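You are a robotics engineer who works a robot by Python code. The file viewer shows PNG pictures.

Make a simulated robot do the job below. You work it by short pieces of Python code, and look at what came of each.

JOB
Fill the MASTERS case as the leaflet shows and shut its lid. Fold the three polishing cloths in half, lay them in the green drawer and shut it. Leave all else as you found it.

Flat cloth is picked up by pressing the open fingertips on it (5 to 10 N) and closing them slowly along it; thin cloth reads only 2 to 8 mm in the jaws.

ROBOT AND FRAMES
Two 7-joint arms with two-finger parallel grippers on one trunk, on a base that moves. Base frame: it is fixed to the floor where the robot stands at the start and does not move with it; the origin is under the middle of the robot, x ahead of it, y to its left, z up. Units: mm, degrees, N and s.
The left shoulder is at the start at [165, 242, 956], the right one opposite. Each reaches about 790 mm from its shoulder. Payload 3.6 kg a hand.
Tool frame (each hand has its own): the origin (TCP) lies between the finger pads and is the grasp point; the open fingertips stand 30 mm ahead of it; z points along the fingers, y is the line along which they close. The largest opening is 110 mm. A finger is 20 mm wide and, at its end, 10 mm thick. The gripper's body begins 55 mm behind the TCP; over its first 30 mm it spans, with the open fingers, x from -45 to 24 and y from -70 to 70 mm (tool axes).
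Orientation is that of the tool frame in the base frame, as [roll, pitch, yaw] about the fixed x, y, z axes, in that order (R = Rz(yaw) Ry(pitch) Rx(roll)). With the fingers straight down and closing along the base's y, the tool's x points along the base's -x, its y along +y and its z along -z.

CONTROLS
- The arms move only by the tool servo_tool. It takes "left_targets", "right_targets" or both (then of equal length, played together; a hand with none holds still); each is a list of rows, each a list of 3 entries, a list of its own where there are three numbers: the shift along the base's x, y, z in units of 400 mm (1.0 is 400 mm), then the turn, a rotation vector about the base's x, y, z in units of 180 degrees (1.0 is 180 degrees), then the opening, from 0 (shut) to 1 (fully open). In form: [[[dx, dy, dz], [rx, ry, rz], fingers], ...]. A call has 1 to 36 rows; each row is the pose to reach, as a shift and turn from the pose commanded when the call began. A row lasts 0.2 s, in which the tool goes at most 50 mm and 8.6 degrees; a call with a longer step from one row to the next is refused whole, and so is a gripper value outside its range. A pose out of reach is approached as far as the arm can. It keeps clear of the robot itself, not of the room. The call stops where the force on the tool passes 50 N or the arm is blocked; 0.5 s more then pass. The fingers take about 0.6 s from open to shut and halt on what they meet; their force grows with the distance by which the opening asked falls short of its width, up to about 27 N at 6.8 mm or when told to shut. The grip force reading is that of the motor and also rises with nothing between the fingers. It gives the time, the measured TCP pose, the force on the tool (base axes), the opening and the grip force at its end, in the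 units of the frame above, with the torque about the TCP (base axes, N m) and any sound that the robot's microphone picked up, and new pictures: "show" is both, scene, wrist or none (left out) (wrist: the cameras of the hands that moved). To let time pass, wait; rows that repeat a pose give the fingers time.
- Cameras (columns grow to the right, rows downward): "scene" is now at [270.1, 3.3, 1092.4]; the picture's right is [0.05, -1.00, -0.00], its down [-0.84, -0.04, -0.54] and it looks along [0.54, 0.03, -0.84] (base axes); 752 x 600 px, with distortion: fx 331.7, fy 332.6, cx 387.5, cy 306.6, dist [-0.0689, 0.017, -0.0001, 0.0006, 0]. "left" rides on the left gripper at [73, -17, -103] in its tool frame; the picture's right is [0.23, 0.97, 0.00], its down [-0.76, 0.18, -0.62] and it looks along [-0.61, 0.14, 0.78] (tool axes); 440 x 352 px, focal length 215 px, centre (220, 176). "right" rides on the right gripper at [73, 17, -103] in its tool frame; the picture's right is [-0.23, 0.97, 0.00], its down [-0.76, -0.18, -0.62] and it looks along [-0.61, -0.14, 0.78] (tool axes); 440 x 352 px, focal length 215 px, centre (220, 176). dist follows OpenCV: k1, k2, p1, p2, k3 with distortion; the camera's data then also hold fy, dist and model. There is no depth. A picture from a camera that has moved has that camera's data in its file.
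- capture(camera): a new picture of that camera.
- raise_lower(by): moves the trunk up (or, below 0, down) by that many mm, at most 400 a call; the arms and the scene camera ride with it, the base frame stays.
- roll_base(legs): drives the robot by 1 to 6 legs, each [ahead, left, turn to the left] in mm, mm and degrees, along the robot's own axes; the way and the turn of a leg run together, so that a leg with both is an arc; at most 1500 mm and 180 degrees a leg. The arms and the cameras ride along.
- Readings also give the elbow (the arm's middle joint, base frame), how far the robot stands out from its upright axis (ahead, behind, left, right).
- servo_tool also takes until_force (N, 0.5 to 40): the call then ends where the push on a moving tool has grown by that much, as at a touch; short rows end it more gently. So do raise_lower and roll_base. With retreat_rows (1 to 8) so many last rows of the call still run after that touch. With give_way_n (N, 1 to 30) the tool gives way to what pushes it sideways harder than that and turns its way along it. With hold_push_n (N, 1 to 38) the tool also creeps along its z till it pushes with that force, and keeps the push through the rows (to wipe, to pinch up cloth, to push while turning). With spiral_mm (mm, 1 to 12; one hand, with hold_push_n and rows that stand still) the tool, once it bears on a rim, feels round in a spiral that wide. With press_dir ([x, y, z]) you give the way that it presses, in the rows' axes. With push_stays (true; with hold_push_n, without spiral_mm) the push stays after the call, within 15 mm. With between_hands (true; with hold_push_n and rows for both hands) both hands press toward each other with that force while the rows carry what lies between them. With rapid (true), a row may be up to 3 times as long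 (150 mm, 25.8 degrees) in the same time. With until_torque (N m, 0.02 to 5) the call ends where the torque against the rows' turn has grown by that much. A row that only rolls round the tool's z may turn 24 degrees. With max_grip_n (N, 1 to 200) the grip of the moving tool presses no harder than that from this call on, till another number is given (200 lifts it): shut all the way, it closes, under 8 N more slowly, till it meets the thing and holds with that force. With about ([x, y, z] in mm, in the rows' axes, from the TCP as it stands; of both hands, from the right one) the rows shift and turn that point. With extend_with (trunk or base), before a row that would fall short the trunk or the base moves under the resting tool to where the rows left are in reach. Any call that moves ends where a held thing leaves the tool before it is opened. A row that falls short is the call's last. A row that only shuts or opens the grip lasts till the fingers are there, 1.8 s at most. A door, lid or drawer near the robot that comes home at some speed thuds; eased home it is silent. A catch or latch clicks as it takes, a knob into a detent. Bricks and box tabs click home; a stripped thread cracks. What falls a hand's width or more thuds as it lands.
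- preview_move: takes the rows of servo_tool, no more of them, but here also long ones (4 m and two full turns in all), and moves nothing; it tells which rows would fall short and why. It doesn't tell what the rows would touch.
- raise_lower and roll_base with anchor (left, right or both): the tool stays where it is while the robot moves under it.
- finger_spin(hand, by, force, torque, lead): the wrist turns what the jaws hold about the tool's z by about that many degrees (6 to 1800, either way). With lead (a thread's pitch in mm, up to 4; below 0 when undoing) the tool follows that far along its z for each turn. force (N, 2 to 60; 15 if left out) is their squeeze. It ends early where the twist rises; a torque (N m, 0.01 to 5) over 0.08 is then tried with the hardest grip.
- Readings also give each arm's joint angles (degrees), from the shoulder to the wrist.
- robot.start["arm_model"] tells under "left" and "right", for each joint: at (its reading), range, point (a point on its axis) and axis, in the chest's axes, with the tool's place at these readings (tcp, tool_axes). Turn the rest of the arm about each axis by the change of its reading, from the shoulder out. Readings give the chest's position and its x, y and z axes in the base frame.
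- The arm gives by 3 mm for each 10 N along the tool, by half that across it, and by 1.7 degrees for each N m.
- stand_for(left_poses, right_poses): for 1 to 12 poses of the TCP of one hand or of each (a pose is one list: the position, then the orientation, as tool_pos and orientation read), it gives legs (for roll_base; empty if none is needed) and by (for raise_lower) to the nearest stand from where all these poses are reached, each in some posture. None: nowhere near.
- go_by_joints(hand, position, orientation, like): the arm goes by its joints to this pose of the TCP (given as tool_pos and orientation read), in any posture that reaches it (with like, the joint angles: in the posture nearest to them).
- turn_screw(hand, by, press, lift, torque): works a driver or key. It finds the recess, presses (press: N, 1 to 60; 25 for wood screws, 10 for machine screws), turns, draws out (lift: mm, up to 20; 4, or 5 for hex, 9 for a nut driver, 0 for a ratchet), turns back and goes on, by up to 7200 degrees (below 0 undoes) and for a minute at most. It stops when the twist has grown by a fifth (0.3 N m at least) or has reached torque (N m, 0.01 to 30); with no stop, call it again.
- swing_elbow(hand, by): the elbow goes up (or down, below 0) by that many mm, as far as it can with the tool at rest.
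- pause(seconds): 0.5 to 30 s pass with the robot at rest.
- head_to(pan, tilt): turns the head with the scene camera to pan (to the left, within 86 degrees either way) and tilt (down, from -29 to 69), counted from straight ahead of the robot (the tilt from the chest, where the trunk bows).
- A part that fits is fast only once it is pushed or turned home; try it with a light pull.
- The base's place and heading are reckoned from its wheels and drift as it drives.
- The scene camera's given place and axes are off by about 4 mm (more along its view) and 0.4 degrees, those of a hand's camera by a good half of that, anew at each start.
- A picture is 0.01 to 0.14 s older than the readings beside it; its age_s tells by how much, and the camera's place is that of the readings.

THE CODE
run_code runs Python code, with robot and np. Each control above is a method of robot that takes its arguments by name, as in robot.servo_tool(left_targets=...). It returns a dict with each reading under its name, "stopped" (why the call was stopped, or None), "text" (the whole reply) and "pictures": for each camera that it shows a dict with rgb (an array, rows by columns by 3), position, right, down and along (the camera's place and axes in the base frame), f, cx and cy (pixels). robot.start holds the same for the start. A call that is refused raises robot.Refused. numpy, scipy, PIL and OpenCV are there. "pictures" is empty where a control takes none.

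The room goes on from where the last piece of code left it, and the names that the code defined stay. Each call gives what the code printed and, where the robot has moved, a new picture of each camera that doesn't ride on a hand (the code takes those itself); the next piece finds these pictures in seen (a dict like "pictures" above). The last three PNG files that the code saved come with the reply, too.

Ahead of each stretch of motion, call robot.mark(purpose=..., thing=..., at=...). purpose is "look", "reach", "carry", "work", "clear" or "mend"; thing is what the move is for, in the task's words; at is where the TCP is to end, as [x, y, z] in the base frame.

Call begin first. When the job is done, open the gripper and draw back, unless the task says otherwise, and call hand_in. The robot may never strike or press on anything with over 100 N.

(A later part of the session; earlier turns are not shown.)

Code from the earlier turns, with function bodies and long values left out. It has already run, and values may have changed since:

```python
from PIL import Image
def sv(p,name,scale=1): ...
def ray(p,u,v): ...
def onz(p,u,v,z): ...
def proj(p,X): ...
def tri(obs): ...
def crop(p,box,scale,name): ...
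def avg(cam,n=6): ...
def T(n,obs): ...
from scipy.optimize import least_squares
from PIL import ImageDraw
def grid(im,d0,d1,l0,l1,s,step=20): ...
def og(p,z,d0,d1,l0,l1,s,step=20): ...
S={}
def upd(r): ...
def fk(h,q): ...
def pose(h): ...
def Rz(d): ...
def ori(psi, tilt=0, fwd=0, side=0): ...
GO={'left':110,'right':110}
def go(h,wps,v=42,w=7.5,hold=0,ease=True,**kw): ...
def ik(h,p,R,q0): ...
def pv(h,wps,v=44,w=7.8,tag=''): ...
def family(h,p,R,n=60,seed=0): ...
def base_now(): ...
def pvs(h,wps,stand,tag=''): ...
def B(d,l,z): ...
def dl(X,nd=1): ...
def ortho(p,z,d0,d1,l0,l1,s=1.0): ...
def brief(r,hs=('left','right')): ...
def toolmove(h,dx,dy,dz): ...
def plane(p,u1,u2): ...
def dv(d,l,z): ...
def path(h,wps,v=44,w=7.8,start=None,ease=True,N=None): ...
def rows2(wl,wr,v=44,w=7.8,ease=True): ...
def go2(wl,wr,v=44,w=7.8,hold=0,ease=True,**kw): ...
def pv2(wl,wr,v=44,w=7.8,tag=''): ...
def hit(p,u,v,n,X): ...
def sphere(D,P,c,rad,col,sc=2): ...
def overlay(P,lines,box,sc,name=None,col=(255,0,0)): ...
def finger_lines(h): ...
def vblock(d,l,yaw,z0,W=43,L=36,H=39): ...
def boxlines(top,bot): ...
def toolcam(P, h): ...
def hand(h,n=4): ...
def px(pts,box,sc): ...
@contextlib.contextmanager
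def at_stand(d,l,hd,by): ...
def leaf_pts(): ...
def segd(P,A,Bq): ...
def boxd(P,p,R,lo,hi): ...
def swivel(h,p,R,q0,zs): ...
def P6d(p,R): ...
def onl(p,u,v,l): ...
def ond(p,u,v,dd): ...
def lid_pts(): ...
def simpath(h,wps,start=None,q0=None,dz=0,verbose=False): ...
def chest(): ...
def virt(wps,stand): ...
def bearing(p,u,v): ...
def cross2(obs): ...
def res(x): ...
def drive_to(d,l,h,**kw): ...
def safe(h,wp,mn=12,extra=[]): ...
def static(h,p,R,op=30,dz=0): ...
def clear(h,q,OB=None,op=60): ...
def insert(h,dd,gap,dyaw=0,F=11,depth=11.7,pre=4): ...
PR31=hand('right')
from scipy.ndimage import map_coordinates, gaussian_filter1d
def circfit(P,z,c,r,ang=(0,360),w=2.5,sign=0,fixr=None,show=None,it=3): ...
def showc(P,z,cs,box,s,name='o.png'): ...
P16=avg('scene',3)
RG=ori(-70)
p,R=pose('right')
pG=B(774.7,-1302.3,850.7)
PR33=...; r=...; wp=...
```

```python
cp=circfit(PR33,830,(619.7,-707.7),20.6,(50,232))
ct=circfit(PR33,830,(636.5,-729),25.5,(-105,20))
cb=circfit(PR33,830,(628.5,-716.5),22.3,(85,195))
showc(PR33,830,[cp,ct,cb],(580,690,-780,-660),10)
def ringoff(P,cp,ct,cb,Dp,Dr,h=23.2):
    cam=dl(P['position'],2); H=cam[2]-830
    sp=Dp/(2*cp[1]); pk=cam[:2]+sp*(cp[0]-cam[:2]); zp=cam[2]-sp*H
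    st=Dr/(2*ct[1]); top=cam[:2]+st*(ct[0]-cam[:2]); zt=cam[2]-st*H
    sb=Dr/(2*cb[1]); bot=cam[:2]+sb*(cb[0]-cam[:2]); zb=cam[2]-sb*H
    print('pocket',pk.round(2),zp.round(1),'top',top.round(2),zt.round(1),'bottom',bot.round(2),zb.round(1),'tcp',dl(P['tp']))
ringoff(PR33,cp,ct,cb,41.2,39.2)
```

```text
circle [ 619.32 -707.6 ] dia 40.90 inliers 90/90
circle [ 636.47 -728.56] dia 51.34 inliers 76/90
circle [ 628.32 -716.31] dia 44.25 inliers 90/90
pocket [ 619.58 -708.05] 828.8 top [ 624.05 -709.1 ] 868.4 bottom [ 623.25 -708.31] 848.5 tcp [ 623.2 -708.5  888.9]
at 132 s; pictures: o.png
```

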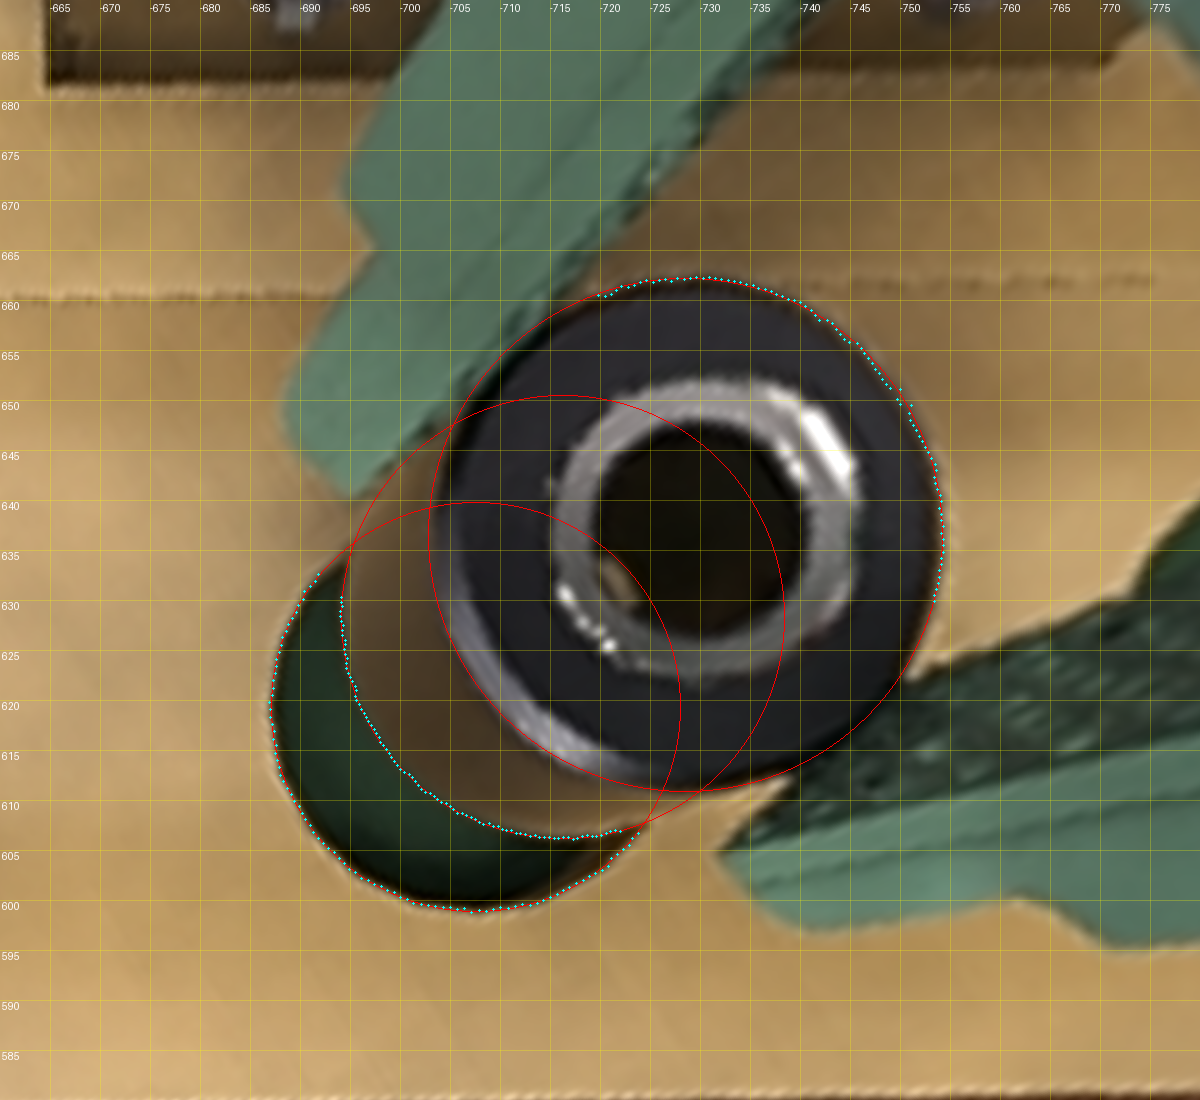

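```python
sk=insert('right',(-4.1,0.8),16.5)
PR34=hand('right'); crop(PR34,(150,80,300,190),8,'c.png')
```

```text
t 134.5 stopped: stopped in row 10 (right hand): the force on the tool changed by as much as was asked; the commanded pose now lies on the row's line, as far along as the tool got
right dl [ 619.1 -707.2  862.5] ori [180.0, -0.3, 157.4] F [-0.6, 1.9, -0.3] Tq [0.1, 0.01, 0.02] open 39.5 gf 27.1 q [94.5, 11.9, -85.9, 92.7, -135.9, 112.7, -67.1] elb [ 667. -994. 1045.]
  | right joints allow a turn about the tool's z of: [250.0, -110.0]
  | stops so far: 1
  | stopped in row 10 (right hand): the force on the tool changed by as much as was asked; the commanded pose now lies on the row's line, as far along as the tool got
sunk 26.4 rim at 16.5 floor at 28.2
at 135 s; pictures: scene, c.png
```

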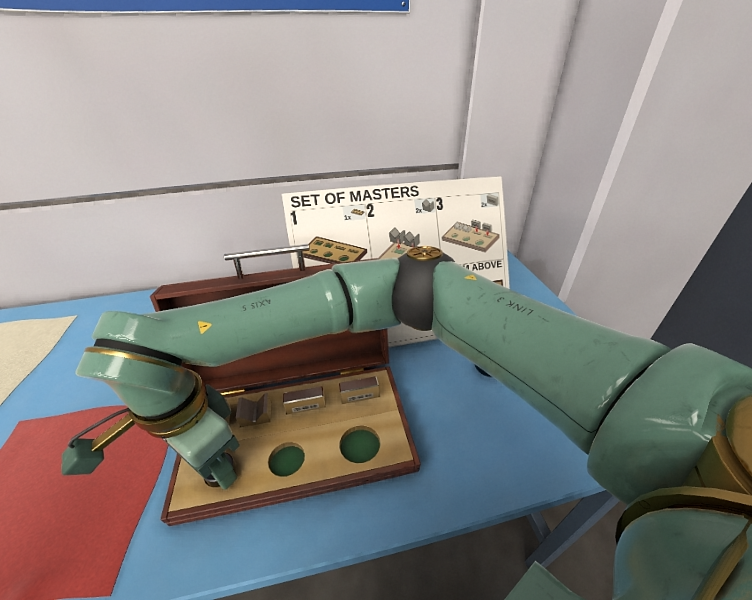

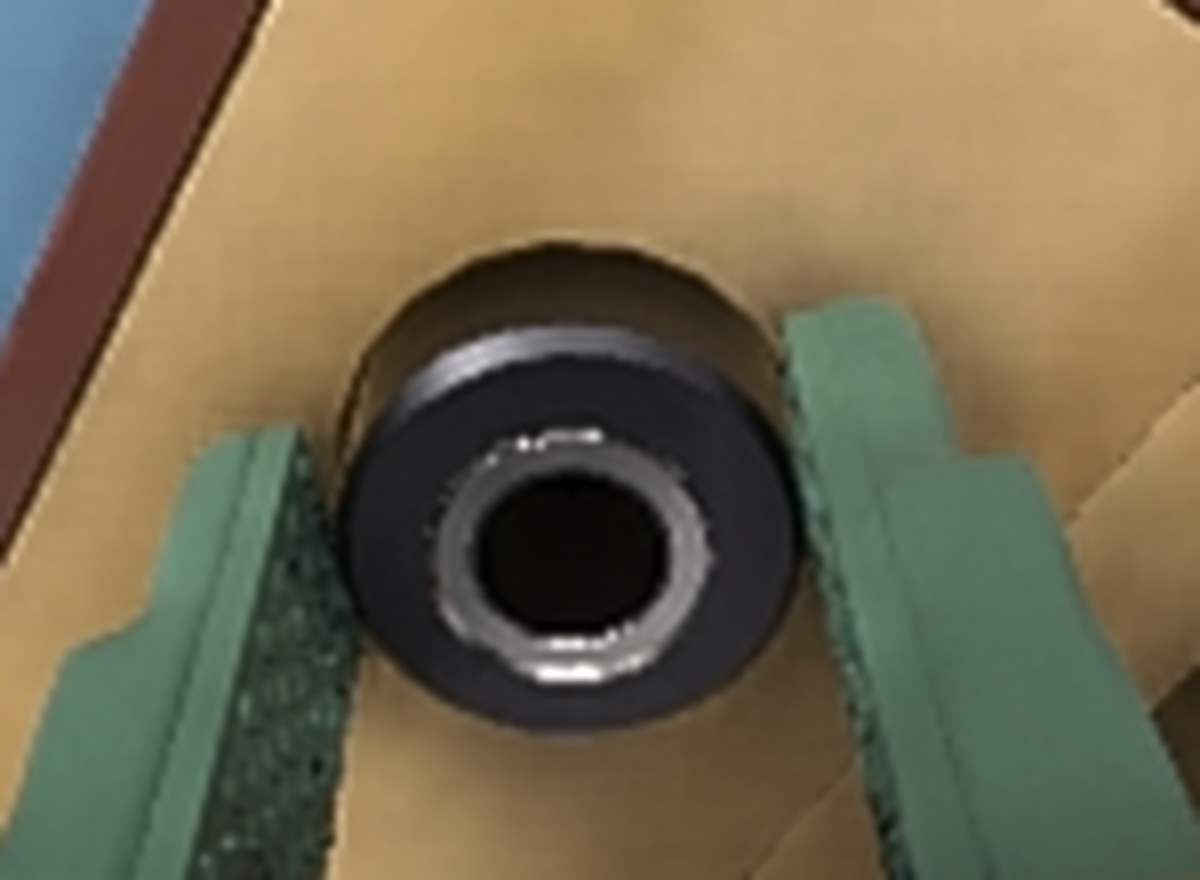

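```python
RG=ori(-75); pG=B(604,-1288,852)
p,R=pose('right'); GO['right']=50
wp=[(p+dv(0,0,35),R,50),(B(660,-950,915),ori(-52),56),(B(660,-1150,912),ori(-65),62),(pG+dv(0,0,42),RG,64)]
if safe('right',wp,mn=8,extra=[(pG,RG,58)]):
    robot.mark(purpose='reach',thing='middle ring',at=pG.round().tolist())
    rows=[[[0,0,0],[0,0,0],50/110]]+path('right',wp)
    r=upd(robot.servo_tool(right_targets=rows)); GO['right']=64; brief(r,('right',))
    PR35=hand('right'); sv(PR35,'right.png',3); print(dl(PR35['position']))
    showc(PR35,833,[],(560,650,-1335,-1240),10)
```

```text
clearance: 1:76e 2:80e 3:93b 4:85b 5:78b 6:71b 7:66b 8:52b 9:62b 10:82b 11:113b 12:136f 13:148f 14:161f 15:175f 16:177f 17:175f
clearance: 1:99b 2:100f 3:93b 4:85b 5:78b 6:71b 7:66b 8:52b 9:62b 10:82b 11:113b 12:136f 13:148f 14:161f 15:175f 16:177f 17:175f
 17 rows (every 1): every row is in reach
safe 52
t 138.6 stopped: None
right dl [  603.9 -1289.6   894.2] ori [180.0, 0.1, 126.9] F [0.0, 0.1, 0.3] Tq [0.0, 0.01, 0.0] open 62.5 gf 0.0 q [94.9, 127.1, -87.7, 130.9, -119.8, 99.7, -106.7] elb [  338. -1402.  1120.]
  | right joints allow a turn about the tool's z of: [310.0, -70.0]
  | stops so far: 1
[  601.2 -1215.1   996.7]
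at 139 s; pictures: scene, right.png, o.png
```

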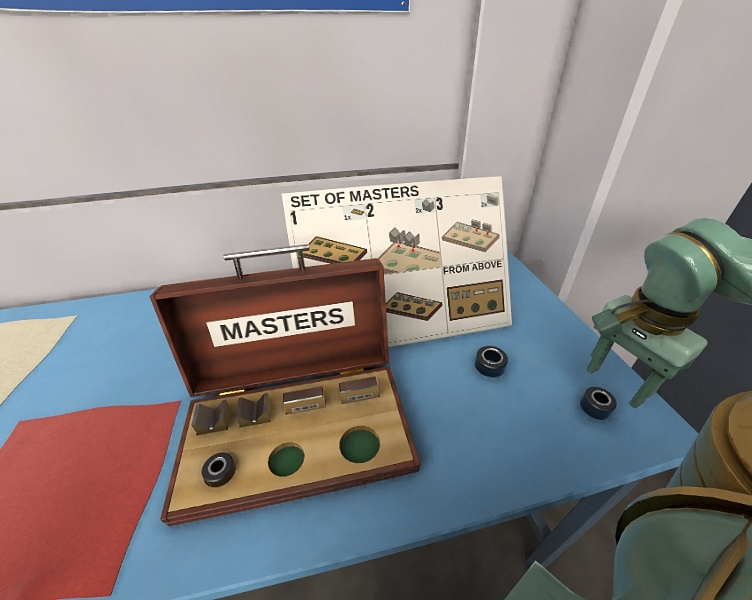

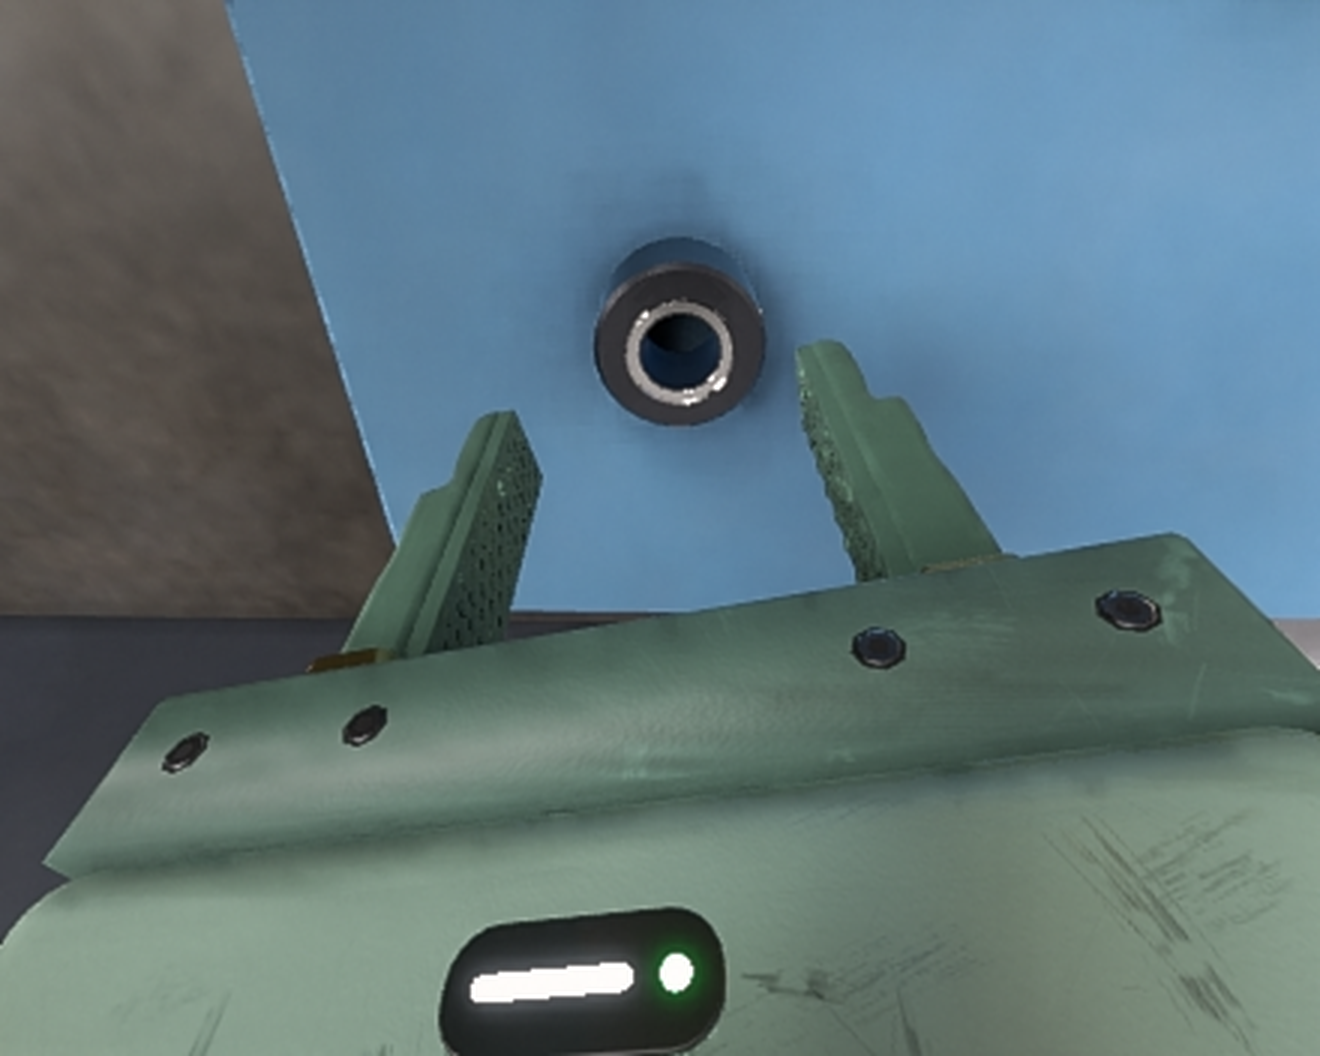

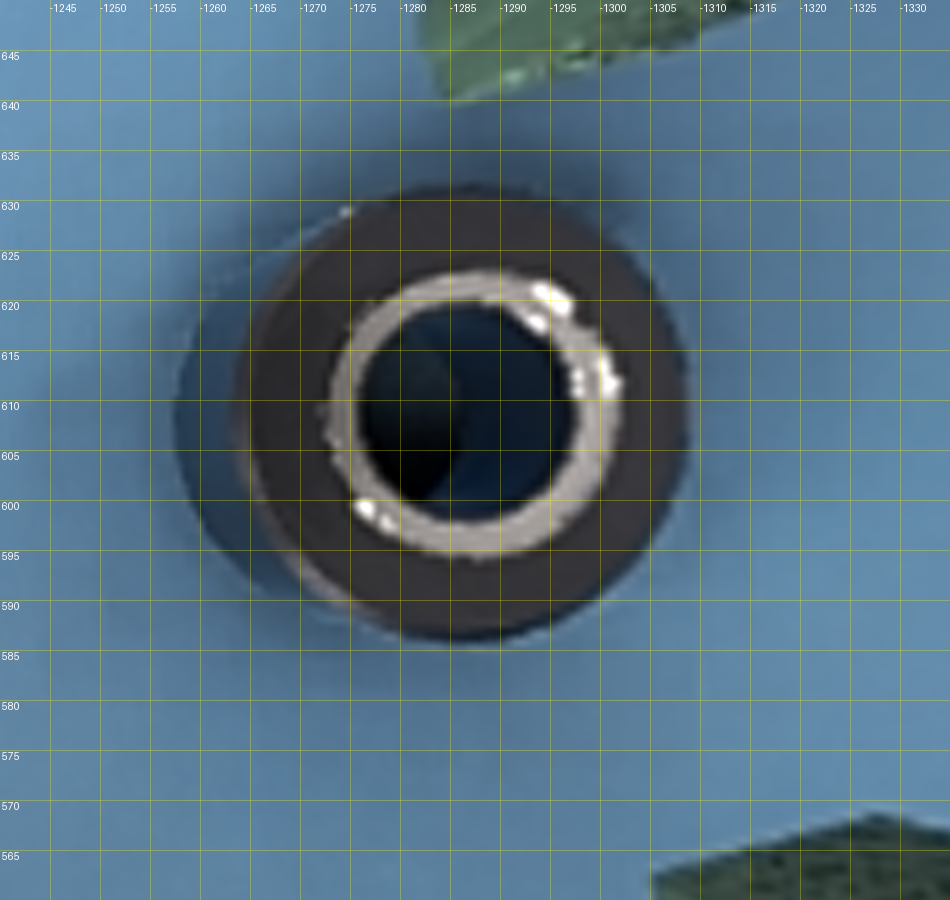

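```python
pG=B(608.9,-1287.6,849.2)
r=go('right',[(pG+dv(0,0,14),RG,60),(pG,RG,58),(pG,RG,0)],v=20)
if r['stopped'] is None and 43<S['right_opening']<51:
    Rp=ori(-45); pP=B(621.5,-796.5,888)
    wp=[(pG+dv(8,6,50),RG,0),(B(655,-1120,920),ori(-62),0),(B(640,-900,908),Rp,0),(pP,Rp,0)]
    if safe('right',wp,mn=8,extra=[(pP+dv(0,0,-27),Rp,0)]):
        robot.mark(purpose='carry',thing='middle ring',at=(pP+dv(0,0,-27)).round().tolist())
        r=go('right',wp)
        PR36=hand('right'); print(dl(PR36['position']))
        cam=dl(PR36['position']); tp=dl(PR36['tp']); H=cam[2]-830
        def guess(z,D): s=H/(cam[2]-z); return cam[:2]+s*(tp[:2]-cam[:2]),s*D/2
        cp=circfit(PR36,830,(621.5,-796.5),24.4,(55,228),w=3.5)
        ct=circfit(PR36,830,*guess(tp[2]-20,47),(-105,20),w=3.5)
        cb=circfit(PR36,830,*guess(tp[2]-41,47),(85,195),w=3)
        showc(PR36,830,[cp,ct,cb],(580,690,-870,-750),10); ringoff(PR36,cp,ct,cb,49,47)
```

```text
t 140.7 stopped: None
right dl [  607.4 -1286.5   857.5] ori [179.8, 0.1, 126.9] F [-3.0, -1.9, 24.3] Tq [0.05, 0.2, 0.03] open 0.0 gf 19.1 q [96.2, 124.7, -96.0, 129.5, -122.2, 92.7, -102.5] elb [  350. -1404.  1110.]
  | right joints allow a turn about the tool's z of: [300.0, -80.0]
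  | stops so far: 1
at 141 s; pictures: scene
```

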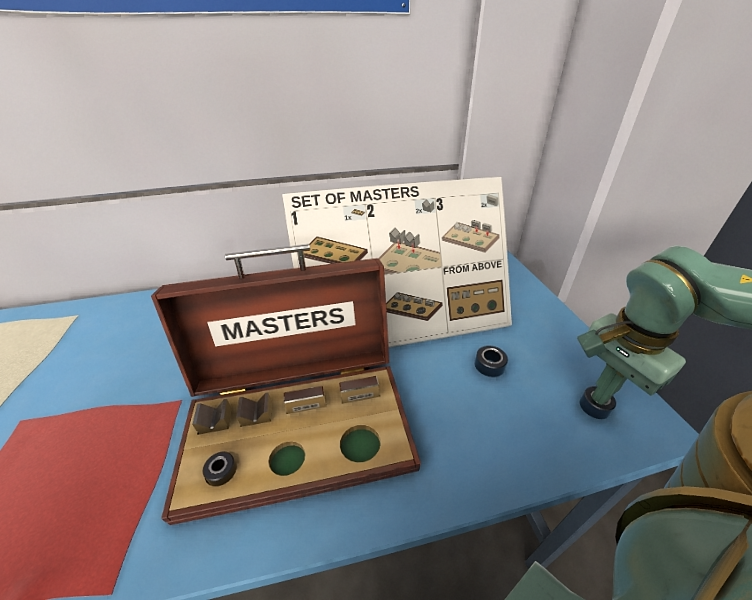

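```python
import inspect
print(S.keys())
print(dl(pose('right')[0]), GO)
```

```text
dict_keys(['stopped', 'text', 'time', 'left_tool_pos', 'left_orientation', 'left_wrist_force', 'left_wrist_torque', 'left_opening', 'left_gripper_force', 'left_joint angles', 'left_elbow', 'right_tool_pos', 'right_orientation', 'right_wrist_force', 'right_wrist_torque', 'right_opening', 'right_gripper_force', 'right_joint angles', 'right_elbow', 'trunk travel left (down, up)', 'robot x, y, heading', 'stands out', 'chest position', 'chest axes', 'head pan, tilt', "left joints allow a turn about the tool's z of", 'left_mean force', 'right_mean force', 'left hand out of reach, approached as far as the arm can', "right joints allow a turn about the tool's z of", 'heard', 'stopped in row 6 (right hand)', 'the right wrist leant on something, up to 55 N', 'stops so far', 'stopped in row 4 (right hand)', 'the right wrist leant on something, up to 12 N', 'stopped in row 3 (right hand)', 'stopped in row 7 (right hand)', 'stopped in row 10 (right hand)', 'stopped in row 9 (right hand)'])
[  607.4 -1286.5   857.5] {'left': 70, 'right': 0}
at 141 s; pictures: none, as the robot has not moved
```

```python
RG=ori(-75)
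robot.mark(purpose="mend",thing="middle ring",at=list(B(607.4,-1286.5,872)))
r=go('right',[(B(607.4,-1286.5,872),RG,0),(B(608,-1287,876),RG,62)],v=25)
print(r['stopped'], dl(pose('right')[0]), S['right_opening'], S['right_wrist_force'])
P=hand('right')
sv(P,'a.png',2)
```

```text
t 141.8 stopped: None
right dl [  608.8 -1288.2   867.6] ori [-179.7, -0.2, 126.9] F [0.0, 0.0, 0.3] Tq [0.01, 0.01, 0.0] open 62.1 gf 0.1 q [95.0, 124.9, -93.0, 129.5, -120.8, 94.6, -103.8] elb [  350. -1404.  1115.]
  | right joints allow a turn about the tool's z of: [310.0, -70.0]
  | stops so far: 1
None [  608.8 -1288.2   867.6] 62.1 [0.0, 0.0, 0.3]
at 142 s; pictures: scene, a.png
```

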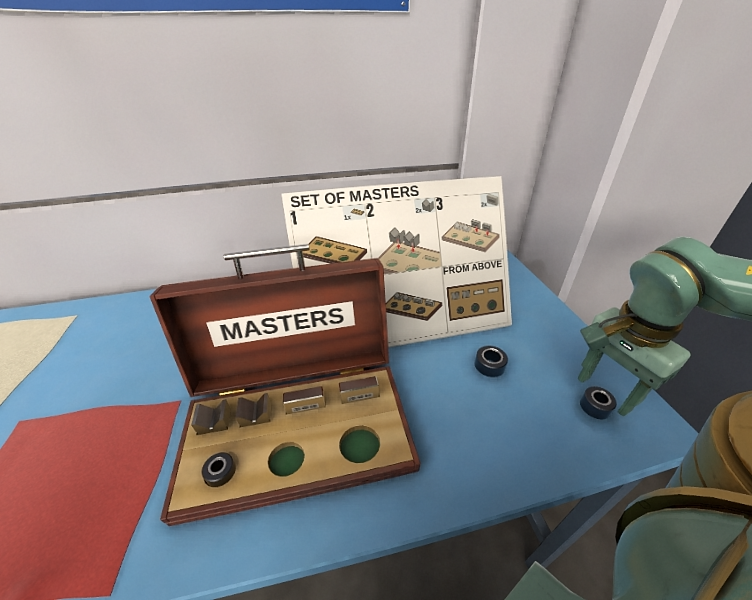

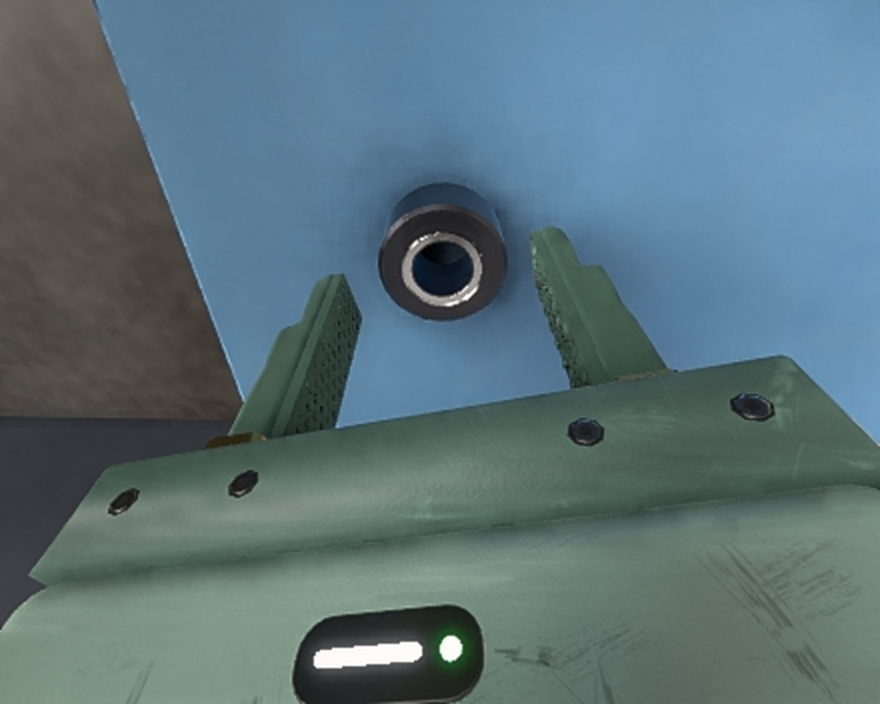

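```python
for z in (827,829):
    c=circfit(P,z,(608.9,-1287.6),23.5,ang=(0,360))
    print(z,c)
im=showc(P,828,[(608.9,-1287.6,23.5)],(570,650,-1330,-1245),8,'o.png')
```

```text
circle [  609.23 -1288.73] dia 47.70 inliers 83/90
827 (array([  609.23049476, -1288.7268614 ]), np.float64(23.851826507093712), array([[  633.3586402 , -1288.7224028 ],
       [  633.19878011, -1287.02729594],
       [  632.9204932 , -1285.35470667],
       [  632.62392165, -1283.6918412 ],
       [  632.01871362, -1282.10976815],
       [  631.68316259, -1280.44945572],
       [  630.95249979, -1278.92719229],
       [  629.8552977 , -1277.60888286],
       [  629.10444972, -1276.12800468],
       [  628.40799605, -1274.57925782],
       [  627.36257607, -1273.26154057],
       [  626.2268098 , -1272.02084856],
       [  625.07256615, -1270.78842181],
       [  623.70729362, -1269.79484998],
       [  622.28109032, -1268.90414607],
       [  620.89959341, -1267.94556609],
       [  619.40494296, -1267.1740081 ],
       [  617.82336979, -1266.60301281],
       [  616.24167982, -1266.0517927 ],
       [  614.64779075, -1265.51613709],
       [  612.9657085 , -1265.38910855],
       [  611.33693105, -1264.88473399],
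       [  609.6484282 , -1264.89532513],
       [  607.96664329, -1264.92501071],
       [  606.29114167, -1265.07325369],
       [  604.61097797, -1265.24119421],
       [  603.01847032, -1265.81838679],
       [  601.41831229, -1266.31344337],
       [  599.77808518, -1266.73639362],
       [  598.25075411, -1267.45773686],
       [  596.83013433, -1268.37042164],
       [  595.19373506, -1268.96956156],
       [  594.02592251, -1270.24041037],
       [  592.76008963, -1271.35877676],
       [  591.65005915, -1272.63117073],
       [  590.48044612, -1273.84902106],
       [  589.72557979, -1275.37790513],
       [  588.0560905 , -1276.33223821],
       [  587.95207731, -1278.21089425],
       [  587.26360385, -1279.73784908],
       [  586.49456321, -1281.24709007],
       [  586.21781606, -1282.91821032],
       [  585.66881872, -1284.52065651],
       [  585.53055668, -1286.20352242],
       [  585.31196914, -1287.87785021],
       [  585.31196914, -1289.56695538],
       [  585.72943633, -1291.22014346],
       [  585.76726525, -1292.90659118],
       [  586.21781606, -1294.52659527],
       [  586.49456321, -1296.19771552],
       [  587.07849204, -1297.78267716],
       [  587.77276786, -1299.32250097],
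       [  588.57393182, -1300.80951562],
       [  589.3954635 , -1302.29278369],
       [  590.55878622, -1303.53363287],
       [  591.5762983 , -1304.88115773],
       [  592.76008963, -1306.08602883],
       [  594.02592251, -1307.20439522],
       [  595.48332769, -1308.06764606],
       [  596.83013433, -1309.07438395],
       [  598.34249448, -1309.80935068],
       [  599.89654888, -1310.43279203],
       [  601.3854034 , -1311.22579212],
       [  602.88764069, -1312.10899896],
       [  604.63027057, -1312.10549005],
       [  606.32811118, -1312.07383853],
       [  607.97193564, -1312.41993503],
       [  609.65372274, -1312.84943373],
       [  611.29286481, -1312.06201722],
       [  612.94989076, -1311.95695597],
       [  614.62504732, -1311.83128916],
       [  616.30079146, -1311.58407784],
       [  617.78714883, -1310.74858312],
       [  619.31953167, -1310.08995249],
       [  620.94857098, -1309.58642435],
       [  622.28109032, -1308.54065952],
       [  623.70729362, -1307.64995561],
       [  625.00635557, -1306.58144274],
       [  626.2268098 , -1305.42395703],
       [  627.59086971, -1304.37789805],
       [  628.5689655 , -1302.98424418],
       [  629.52680272, -1301.5844162 ],
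       [  630.38351158, -1300.12051032],
       [  631.49947241, -1298.76423234],
       [  631.49549379, -1296.92620926],
       [  631.34643915, -1295.13998096],
       [  632.2328594 , -1293.66887922],
       [  633.1185029 , -1292.11824422],
       [  633.19878011, -1290.41750965],
       [  633.3586402 , -1288.7224028 ]]))
circle [  609.2  -1288.85] dia 45.21 inliers 53/90
829 (array([  609.19720641, -1288.85013598]), np.float64(22.60508234407364), array([[  632.58894604, -1288.80398037],
       [  632.53073805, -1287.15565747],
       [  632.45540893, -1285.50147378],
       [  632.1645782 , -1283.87079691],
       [  631.75944568, -1282.26469692],
       [  631.3358641 , -1280.65660499],
       [  630.61490803, -1279.15807127],
       [  629.88120493, -1277.67302267],
       [  629.12904629, -1276.18990489],
       [  628.18967307, -1274.81706106],
       [  626.31872417, -1274.2275538 ],
       [  625.88991644, -1272.42707994],
       [  624.16350139, -1271.89162234],
       [  622.93330084, -1270.87974979],
       [  621.57978276, -1270.04068771],
       [  620.22545519, -1269.21567861],
       [  618.81630593, -1268.48825746],
       [  617.35935529, -1267.86204821],
       [  615.89141756, -1267.24463814],
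       [  614.37677257, -1266.73046596],
       [  612.75943469, -1266.7180186 ],
       [  611.21914051, -1266.22463173],
       [  609.61967557, -1266.23994169],
       [  608.02703966, -1266.26805367],
       [  606.44035395, -1266.4084385 ],
       [  604.84823063, -1266.56227547],
       [  603.34254921, -1267.11918935],
       [  601.86047956, -1267.68232301],
       [  600.27045199, -1267.97854772],
       [  598.8696144 , -1268.7506724 ],
       [  597.48086095, -1269.53082834],
       [  596.32435381, -1270.65156094],
       [  594.94897812, -1271.45205981],
       [  593.76054393, -1272.50204426],
       [  592.64913492, -1273.63324414],
       [  591.69862815, -1274.90217552],
       [  590.76165808, -1276.17284213],
       [  589.83034658, -1277.4559278 ],
       [  588.98851465, -1278.8077249 ],
       [  587.50078562, -1279.91908855],
       [  586.83316411, -1281.44213238],
       [  586.46659832, -1283.06417137],
       [  586.11839979, -1284.68356859],
       [  585.78585938, -1286.31292363],
       [  585.76845786, -1287.97577605],
       [  585.96833327, -1289.62512639],
       [  586.08417884, -1291.26332754],
       [  586.21684632, -1292.90683424],
       [  586.66052389, -1294.49487239],
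       [  587.30814401, -1296.00964228],
       [  587.87100925, -1297.53743089],
       [  588.62989575, -1298.97741509],
       [  589.39881215, -1300.40457607],
       [  590.26648364, -1301.77394346],
       [  591.30692764, -1303.0165435 ],
       [  592.35409153, -1304.24480806],
       [  593.55410158, -1305.32358952],
       [  594.821929  , -1306.31036297],
       [  596.15059824, -1307.20095858],
       [  597.48086095, -1308.0771324 ],
       [  598.82374422, -1308.94614736],
       [  600.46789148, -1309.17004645],
       [  601.86047956, -1309.92563773],
       [  603.26405143, -1310.77831948],
       [  604.90610845, -1310.75132128],
       [  606.48964664, -1310.80257107],
       [  608.032332  , -1311.24004721],
       [  609.62144042, -1311.46800348],
       [  611.16626101, -1310.78566375],
       [  612.7277992 , -1310.69246   ],
       [  614.28579883, -1310.48797742],
       [  615.86186174, -1310.26779013],
       [  617.21447147, -1309.37307386],
       [  618.85901157, -1309.21012578],
       [  620.17647761, -1308.30509728],
       [  621.52477726, -1307.48376019],
       [  622.99406024, -1306.80763573],
       [  624.09729081, -1305.64139737],
       [  625.3192611 , -1304.62020934],
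       [  626.62311568, -1303.63991764],
       [  627.9482189 , -1302.61285507],
       [  628.79116389, -1301.20396362],
       [  629.35299106, -1299.65035047],
       [  630.43258382, -1298.36768312],
       [  631.05436091, -1296.84764483],
       [  631.47132805, -1295.25966819],
       [  630.89362589, -1293.463887  ],
       [  631.56436527, -1291.97983311],
       [  632.53073805, -1290.45230327],
       [  632.58894604, -1288.80398037]]))
Traceback (most recent call last):
  File "code97", line 4, in <module>
    im=showc(P,828,[(608.9,-1287.6,23.5)],(570,650,-1330,-1245),8,'o.png')
  File "code89", line 23, in showc
    x,y=(l1-c[1])*s,(d1-c[0])*s; D.ellipse([x-r*s,y-r*s,x+r*s,y+r*s],outline=(255,0,0))
            ~^^^
TypeError: 'float' object is not subscriptable
at 142 s; pictures: none, as the robot has not moved
```

```python
pG=B(609.2,-1288.7,847.5)
robot.mark(purpose="reach",thing="middle ring",at=list(pG))
r=go('right',[(pG,RG,62)],v=25)
print(dl(pose('right')[0]))
if r['stopped'] is None and abs(S['right_wrist_force'][2])<4:
    r=upd(robot.servo_tool(right_targets=[[[0,0,0],[0,0,0],0.0]])); GO['right']=0
    print(r['stopped'],S['right_opening'],S['right_gripper_force'],S['right_wrist_force'])
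P=hand('right'); sv(P,'a.png',2)
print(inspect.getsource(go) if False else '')
```

```text
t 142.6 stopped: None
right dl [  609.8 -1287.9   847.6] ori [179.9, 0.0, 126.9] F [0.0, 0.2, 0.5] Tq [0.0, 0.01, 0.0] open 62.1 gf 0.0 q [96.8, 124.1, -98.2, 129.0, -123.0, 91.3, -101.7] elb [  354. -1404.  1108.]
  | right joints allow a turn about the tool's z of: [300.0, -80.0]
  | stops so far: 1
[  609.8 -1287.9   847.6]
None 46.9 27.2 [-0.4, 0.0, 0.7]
at 144 s; pictures: scene, a.png
```

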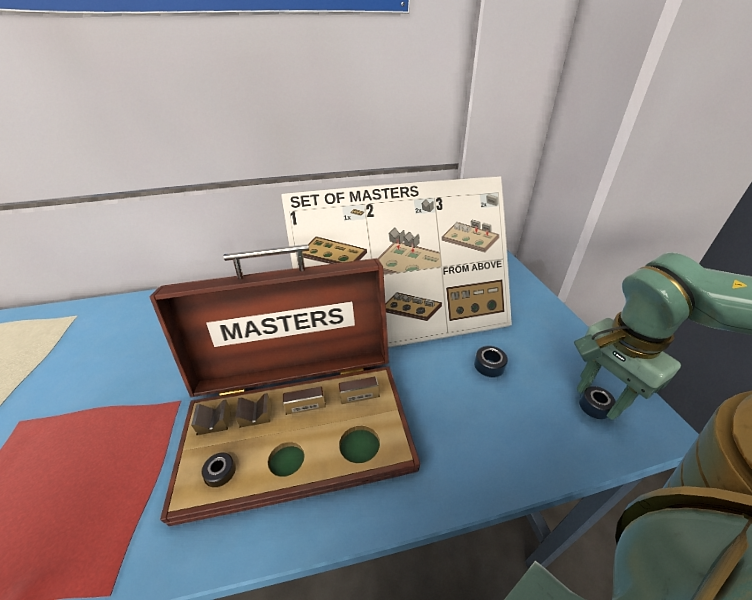

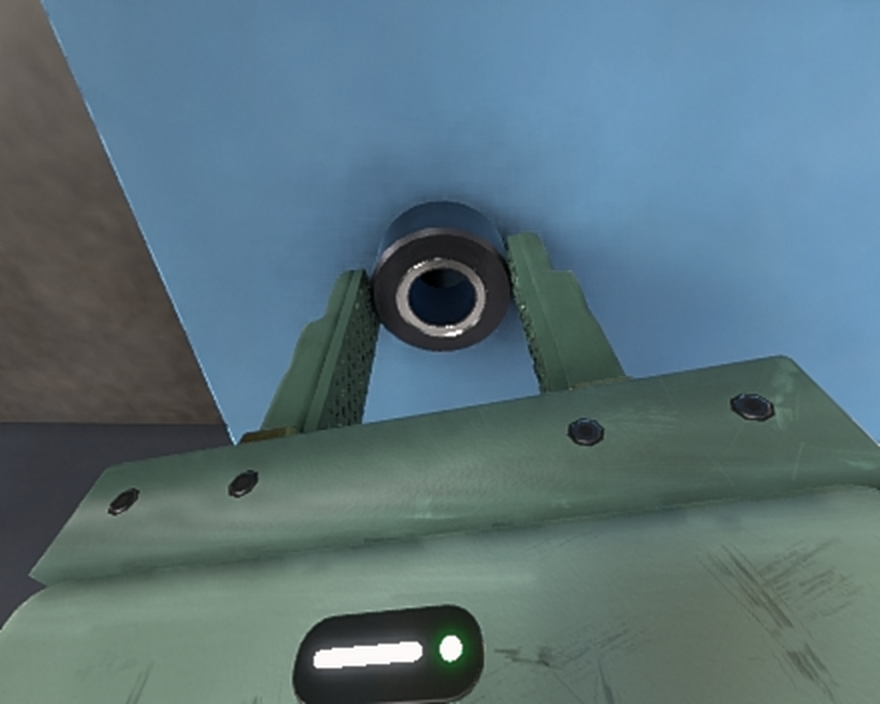

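```python
RP=ori(-45)
wp=[(B(609.8,-1280,890),RG,0),(B(612,-1200,915),ori(-70),0),(B(618,-880,915),ori(-48),0),(B(621.5,-806,905),RP,0),(B(621.5,-796.5,888),RP,0)]
print(safe('right',wp))
print(len(path('right',wp)))
```

```text
clearance: 1:189b 2:199b 3:202b 4:200b 5:168b 6:142b 7:122b 8:103b 9:101b 10:109b 11:109b 12:108b 13:107b 14:101e
clearance: 1:189b 2:199b 3:202b 4:200b 5:168b 6:142b 7:122b 8:103b 9:101b 10:109b 11:109b 12:108b 13:107b 14:108b
 14 rows (every 1): every row is in reach
safe 101
True
14
at 144 s; pictures: scene
```

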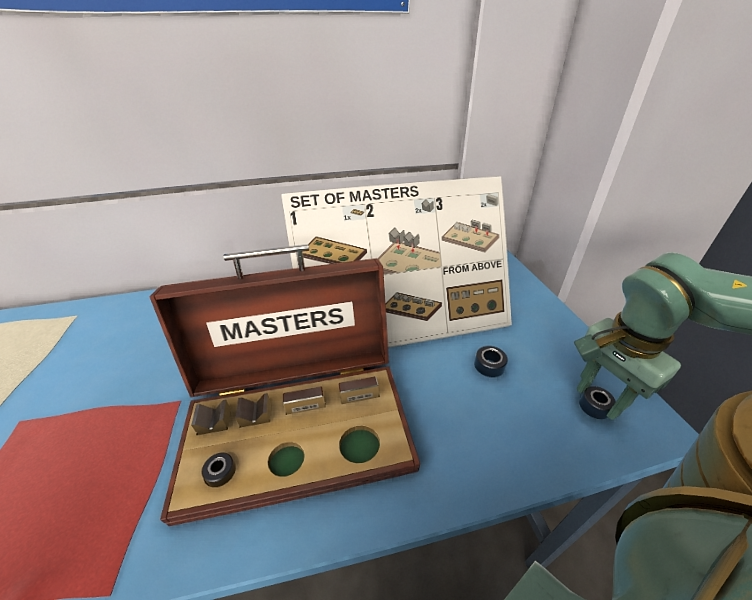

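```python
robot.mark(purpose="carry",thing="middle ring",at=list(B(621.5,-796.5,861)))
r=go('right',wp)
P=hand('right'); sv(P,'a.png',2)
zt=dl(pose('right')[0])[2]
cp=circfit(P,830,(621.5,-796.5),24.5,ang=(55,228))
ct=circfit(P,zt-20,dl(pose('right')[0])[:2],23.5,ang=(-105,20))
cb=circfit(P,zt-41,dl(pose('right')[0])[:2],23.5,ang=(85,195))
```

```text
t 147.2 stopped: None
right dl [ 621.3 -797.   887.9] ori [179.8, -0.2, 157.1] F [0.1, -0.4, -2.6] Tq [0.06, 0.03, 0.0] open 47.1 gf 27.1 q [97.9, 28.1, -86.0, 112.1, -131.9, 113.6, -63.8] elb [  685. -1080.  1065.]
  | right joints allow a turn about the tool's z of: [260.0, -120.0]
  | stops so far: 1
circle [ 620.94 -795.09] dia 48.47 inliers 75/90
circle [ 621.9  -797.16] dia 47.66 inliers 77/90
circle [ 621.53 -796.83] dia 47.44 inliers 81/90
at 147 s; pictures: scene, a.png
```

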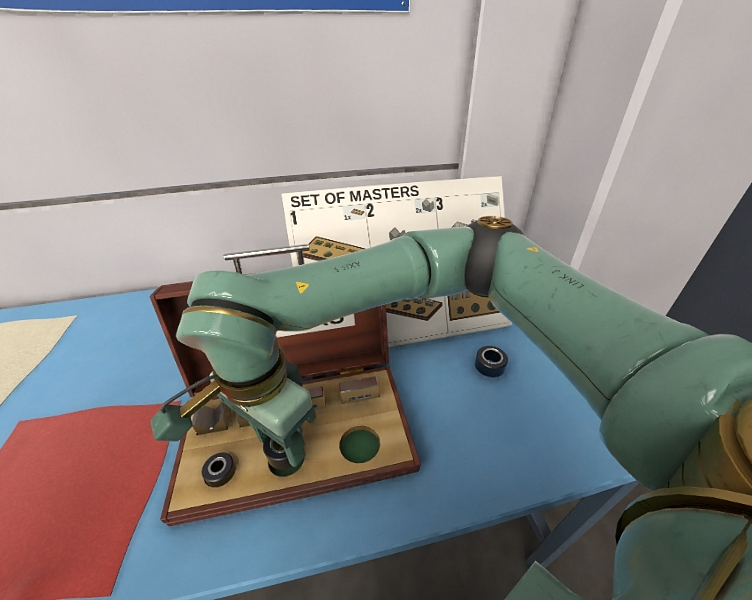

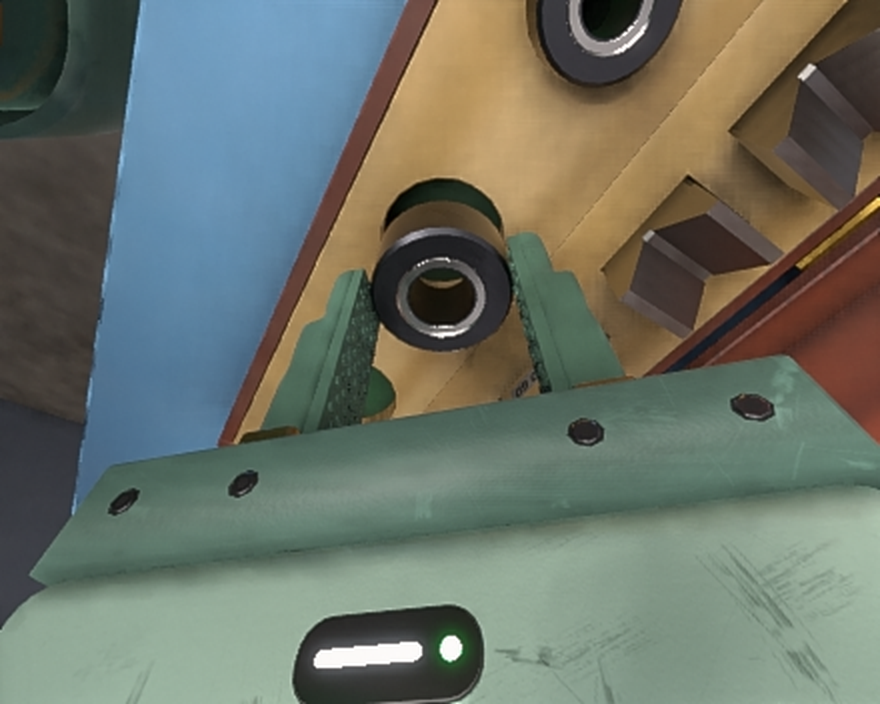

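```python
try:
    o=ringoff(P,cp,ct,cb,49.0,47.0); print(o)
except Exception as e: print('err',e)
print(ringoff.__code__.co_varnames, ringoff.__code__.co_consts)
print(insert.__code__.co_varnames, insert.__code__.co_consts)
import dis
def circ(c,r,z): return [B(c[0]+r*np.cos(a),c[1]+r*np.sin(a),z) for a in np.linspace(0,2*np.pi,60)]
im=overlay(P,[circ(cp[0],cp[1],830),circ(ct[0],ct[1],zt-20),circ(cb[0],cb[1],zt-41)],(170,75,275,190),8,'o.png')
```

```text
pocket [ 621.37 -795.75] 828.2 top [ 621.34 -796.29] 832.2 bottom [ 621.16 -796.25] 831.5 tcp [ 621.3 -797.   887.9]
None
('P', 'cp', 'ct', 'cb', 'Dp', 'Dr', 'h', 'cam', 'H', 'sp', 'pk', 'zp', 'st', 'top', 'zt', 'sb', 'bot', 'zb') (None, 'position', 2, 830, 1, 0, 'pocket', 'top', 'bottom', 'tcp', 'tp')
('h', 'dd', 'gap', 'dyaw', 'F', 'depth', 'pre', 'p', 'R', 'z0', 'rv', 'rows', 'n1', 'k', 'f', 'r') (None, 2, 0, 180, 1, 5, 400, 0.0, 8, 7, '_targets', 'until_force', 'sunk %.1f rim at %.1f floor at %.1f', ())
at 147 s; pictures: o.png
```

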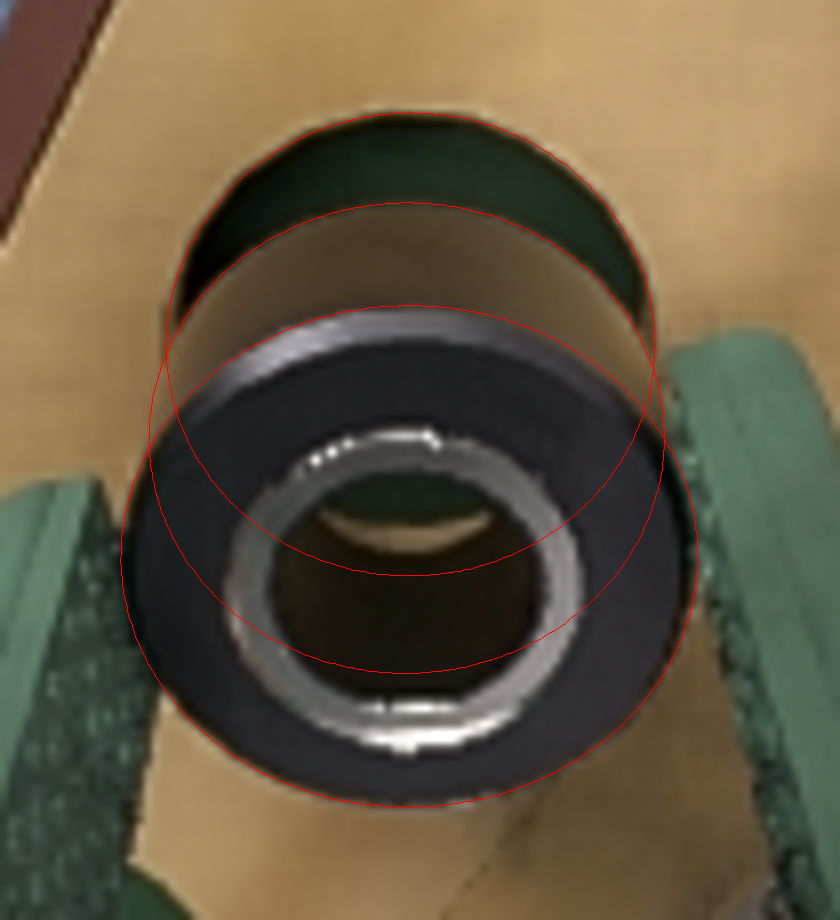

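```python
r=insert('right',(0.0,0.7),16)
print(S['right_wrist_force'], dl(pose('right')[0]))
P=hand('right'); sv(P,'a.png',2)
```

```text
t 149.8 stopped: stopped in row 10 (right hand): the force on the tool changed by as much as was asked; the commanded pose now lies on the row's line, as far along as the tool got
right dl [ 621.9 -796.1  860.9] ori [179.8, -0.2, 157.1] F [-0.8, 2.1, -0.5] Tq [0.05, 0.04, 0.01] open 46.9 gf 26.9 q [95.1, 28.0, -87.7, 111.5, -133.8, 110.6, -62.7] elb [  684. -1080.  1050.]
  | right joints allow a turn about the tool's z of: [250.0, -120.0]
  | stops so far: 1
  | stopped in row 10 (right hand): the force on the tool changed by as much as was asked; the commanded pose now lies on the row's line, as far along as the tool got
sunk 27.0 rim at 16.0 floor at 27.7
[-0.8, 2.1, -0.5] [ 621.9 -796.1  860.9]
at 150 s; pictures: scene, a.png
```

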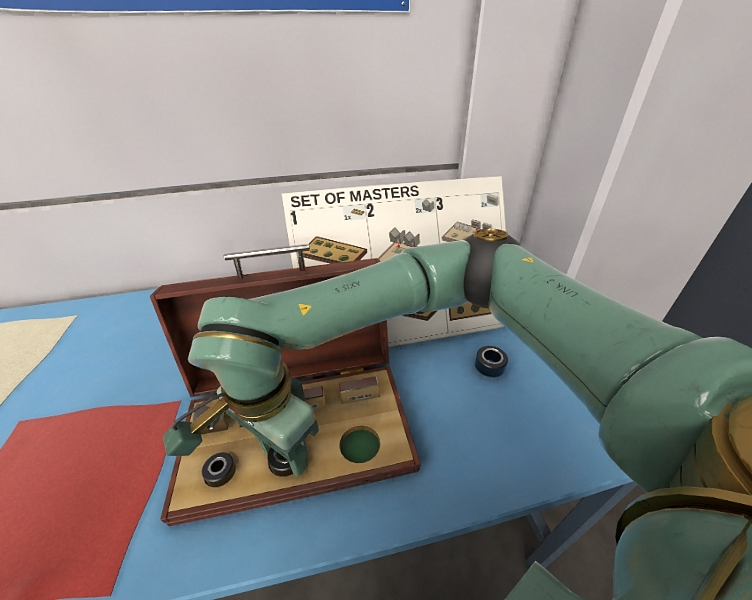

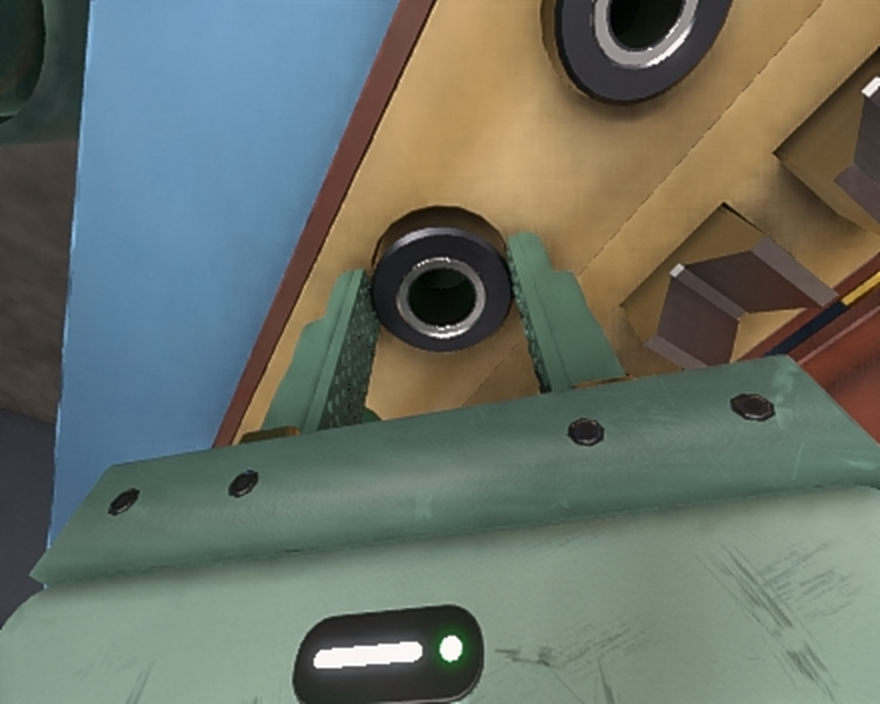

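```python
p0=dl(pose('right')[0])
RG=ori(-55)
wp=[(B(p0[0],p0[1],897),RP,60),(B(630,-870,915),RP,68),(B(715,-1130,912),RG,72),(B(725,-1158,893),RG,72)]
if safe('right',wp):
    robot.mark(purpose="clear",thing="middle ring",at=list(wp[0][0]))
    r=upd(robot.servo_tool(right_targets=[[[0,0,0],[0,0,0],58/110]])); GO['right']=58
    robot.mark(purpose="reach",thing="large ring",at=list(B(725,-1158,849)))
    r=go('right',wp)
    P=hand('right'); sv(P,'a.png',2)
```

```text
clearance: 1:98f 2:100f 3:99f 4:98f 5:97f 6:90f 7:79b 8:57b 9:49f 10:63f 11:84b 12:77f 13:67f
clearance: 1:109f 2:103f 3:99f 4:98f 5:97f 6:90f 7:79b 8:57b 9:49f 10:63f 11:84b 12:77f 13:67f
 13 rows (every 1): every row is in reach
safe 49
t 153.8 stopped: None
right dl [  724.8 -1156.7   893.2] ori [179.9, 0.2, 147.2] F [-0.3, -0.2, 0.5] Tq [0.04, -0.03, 0.0] open 72.0 gf 0.2 q [99.7, 91.5, -87.7, 118.8, -125.2, 107.2, -107.0] elb [  524. -1366.  1093.]
  | right joints allow a turn about the tool's z of: [280.0, -60.0]
  | stops so far: 1
at 154 s; pictures: scene, a.png
```

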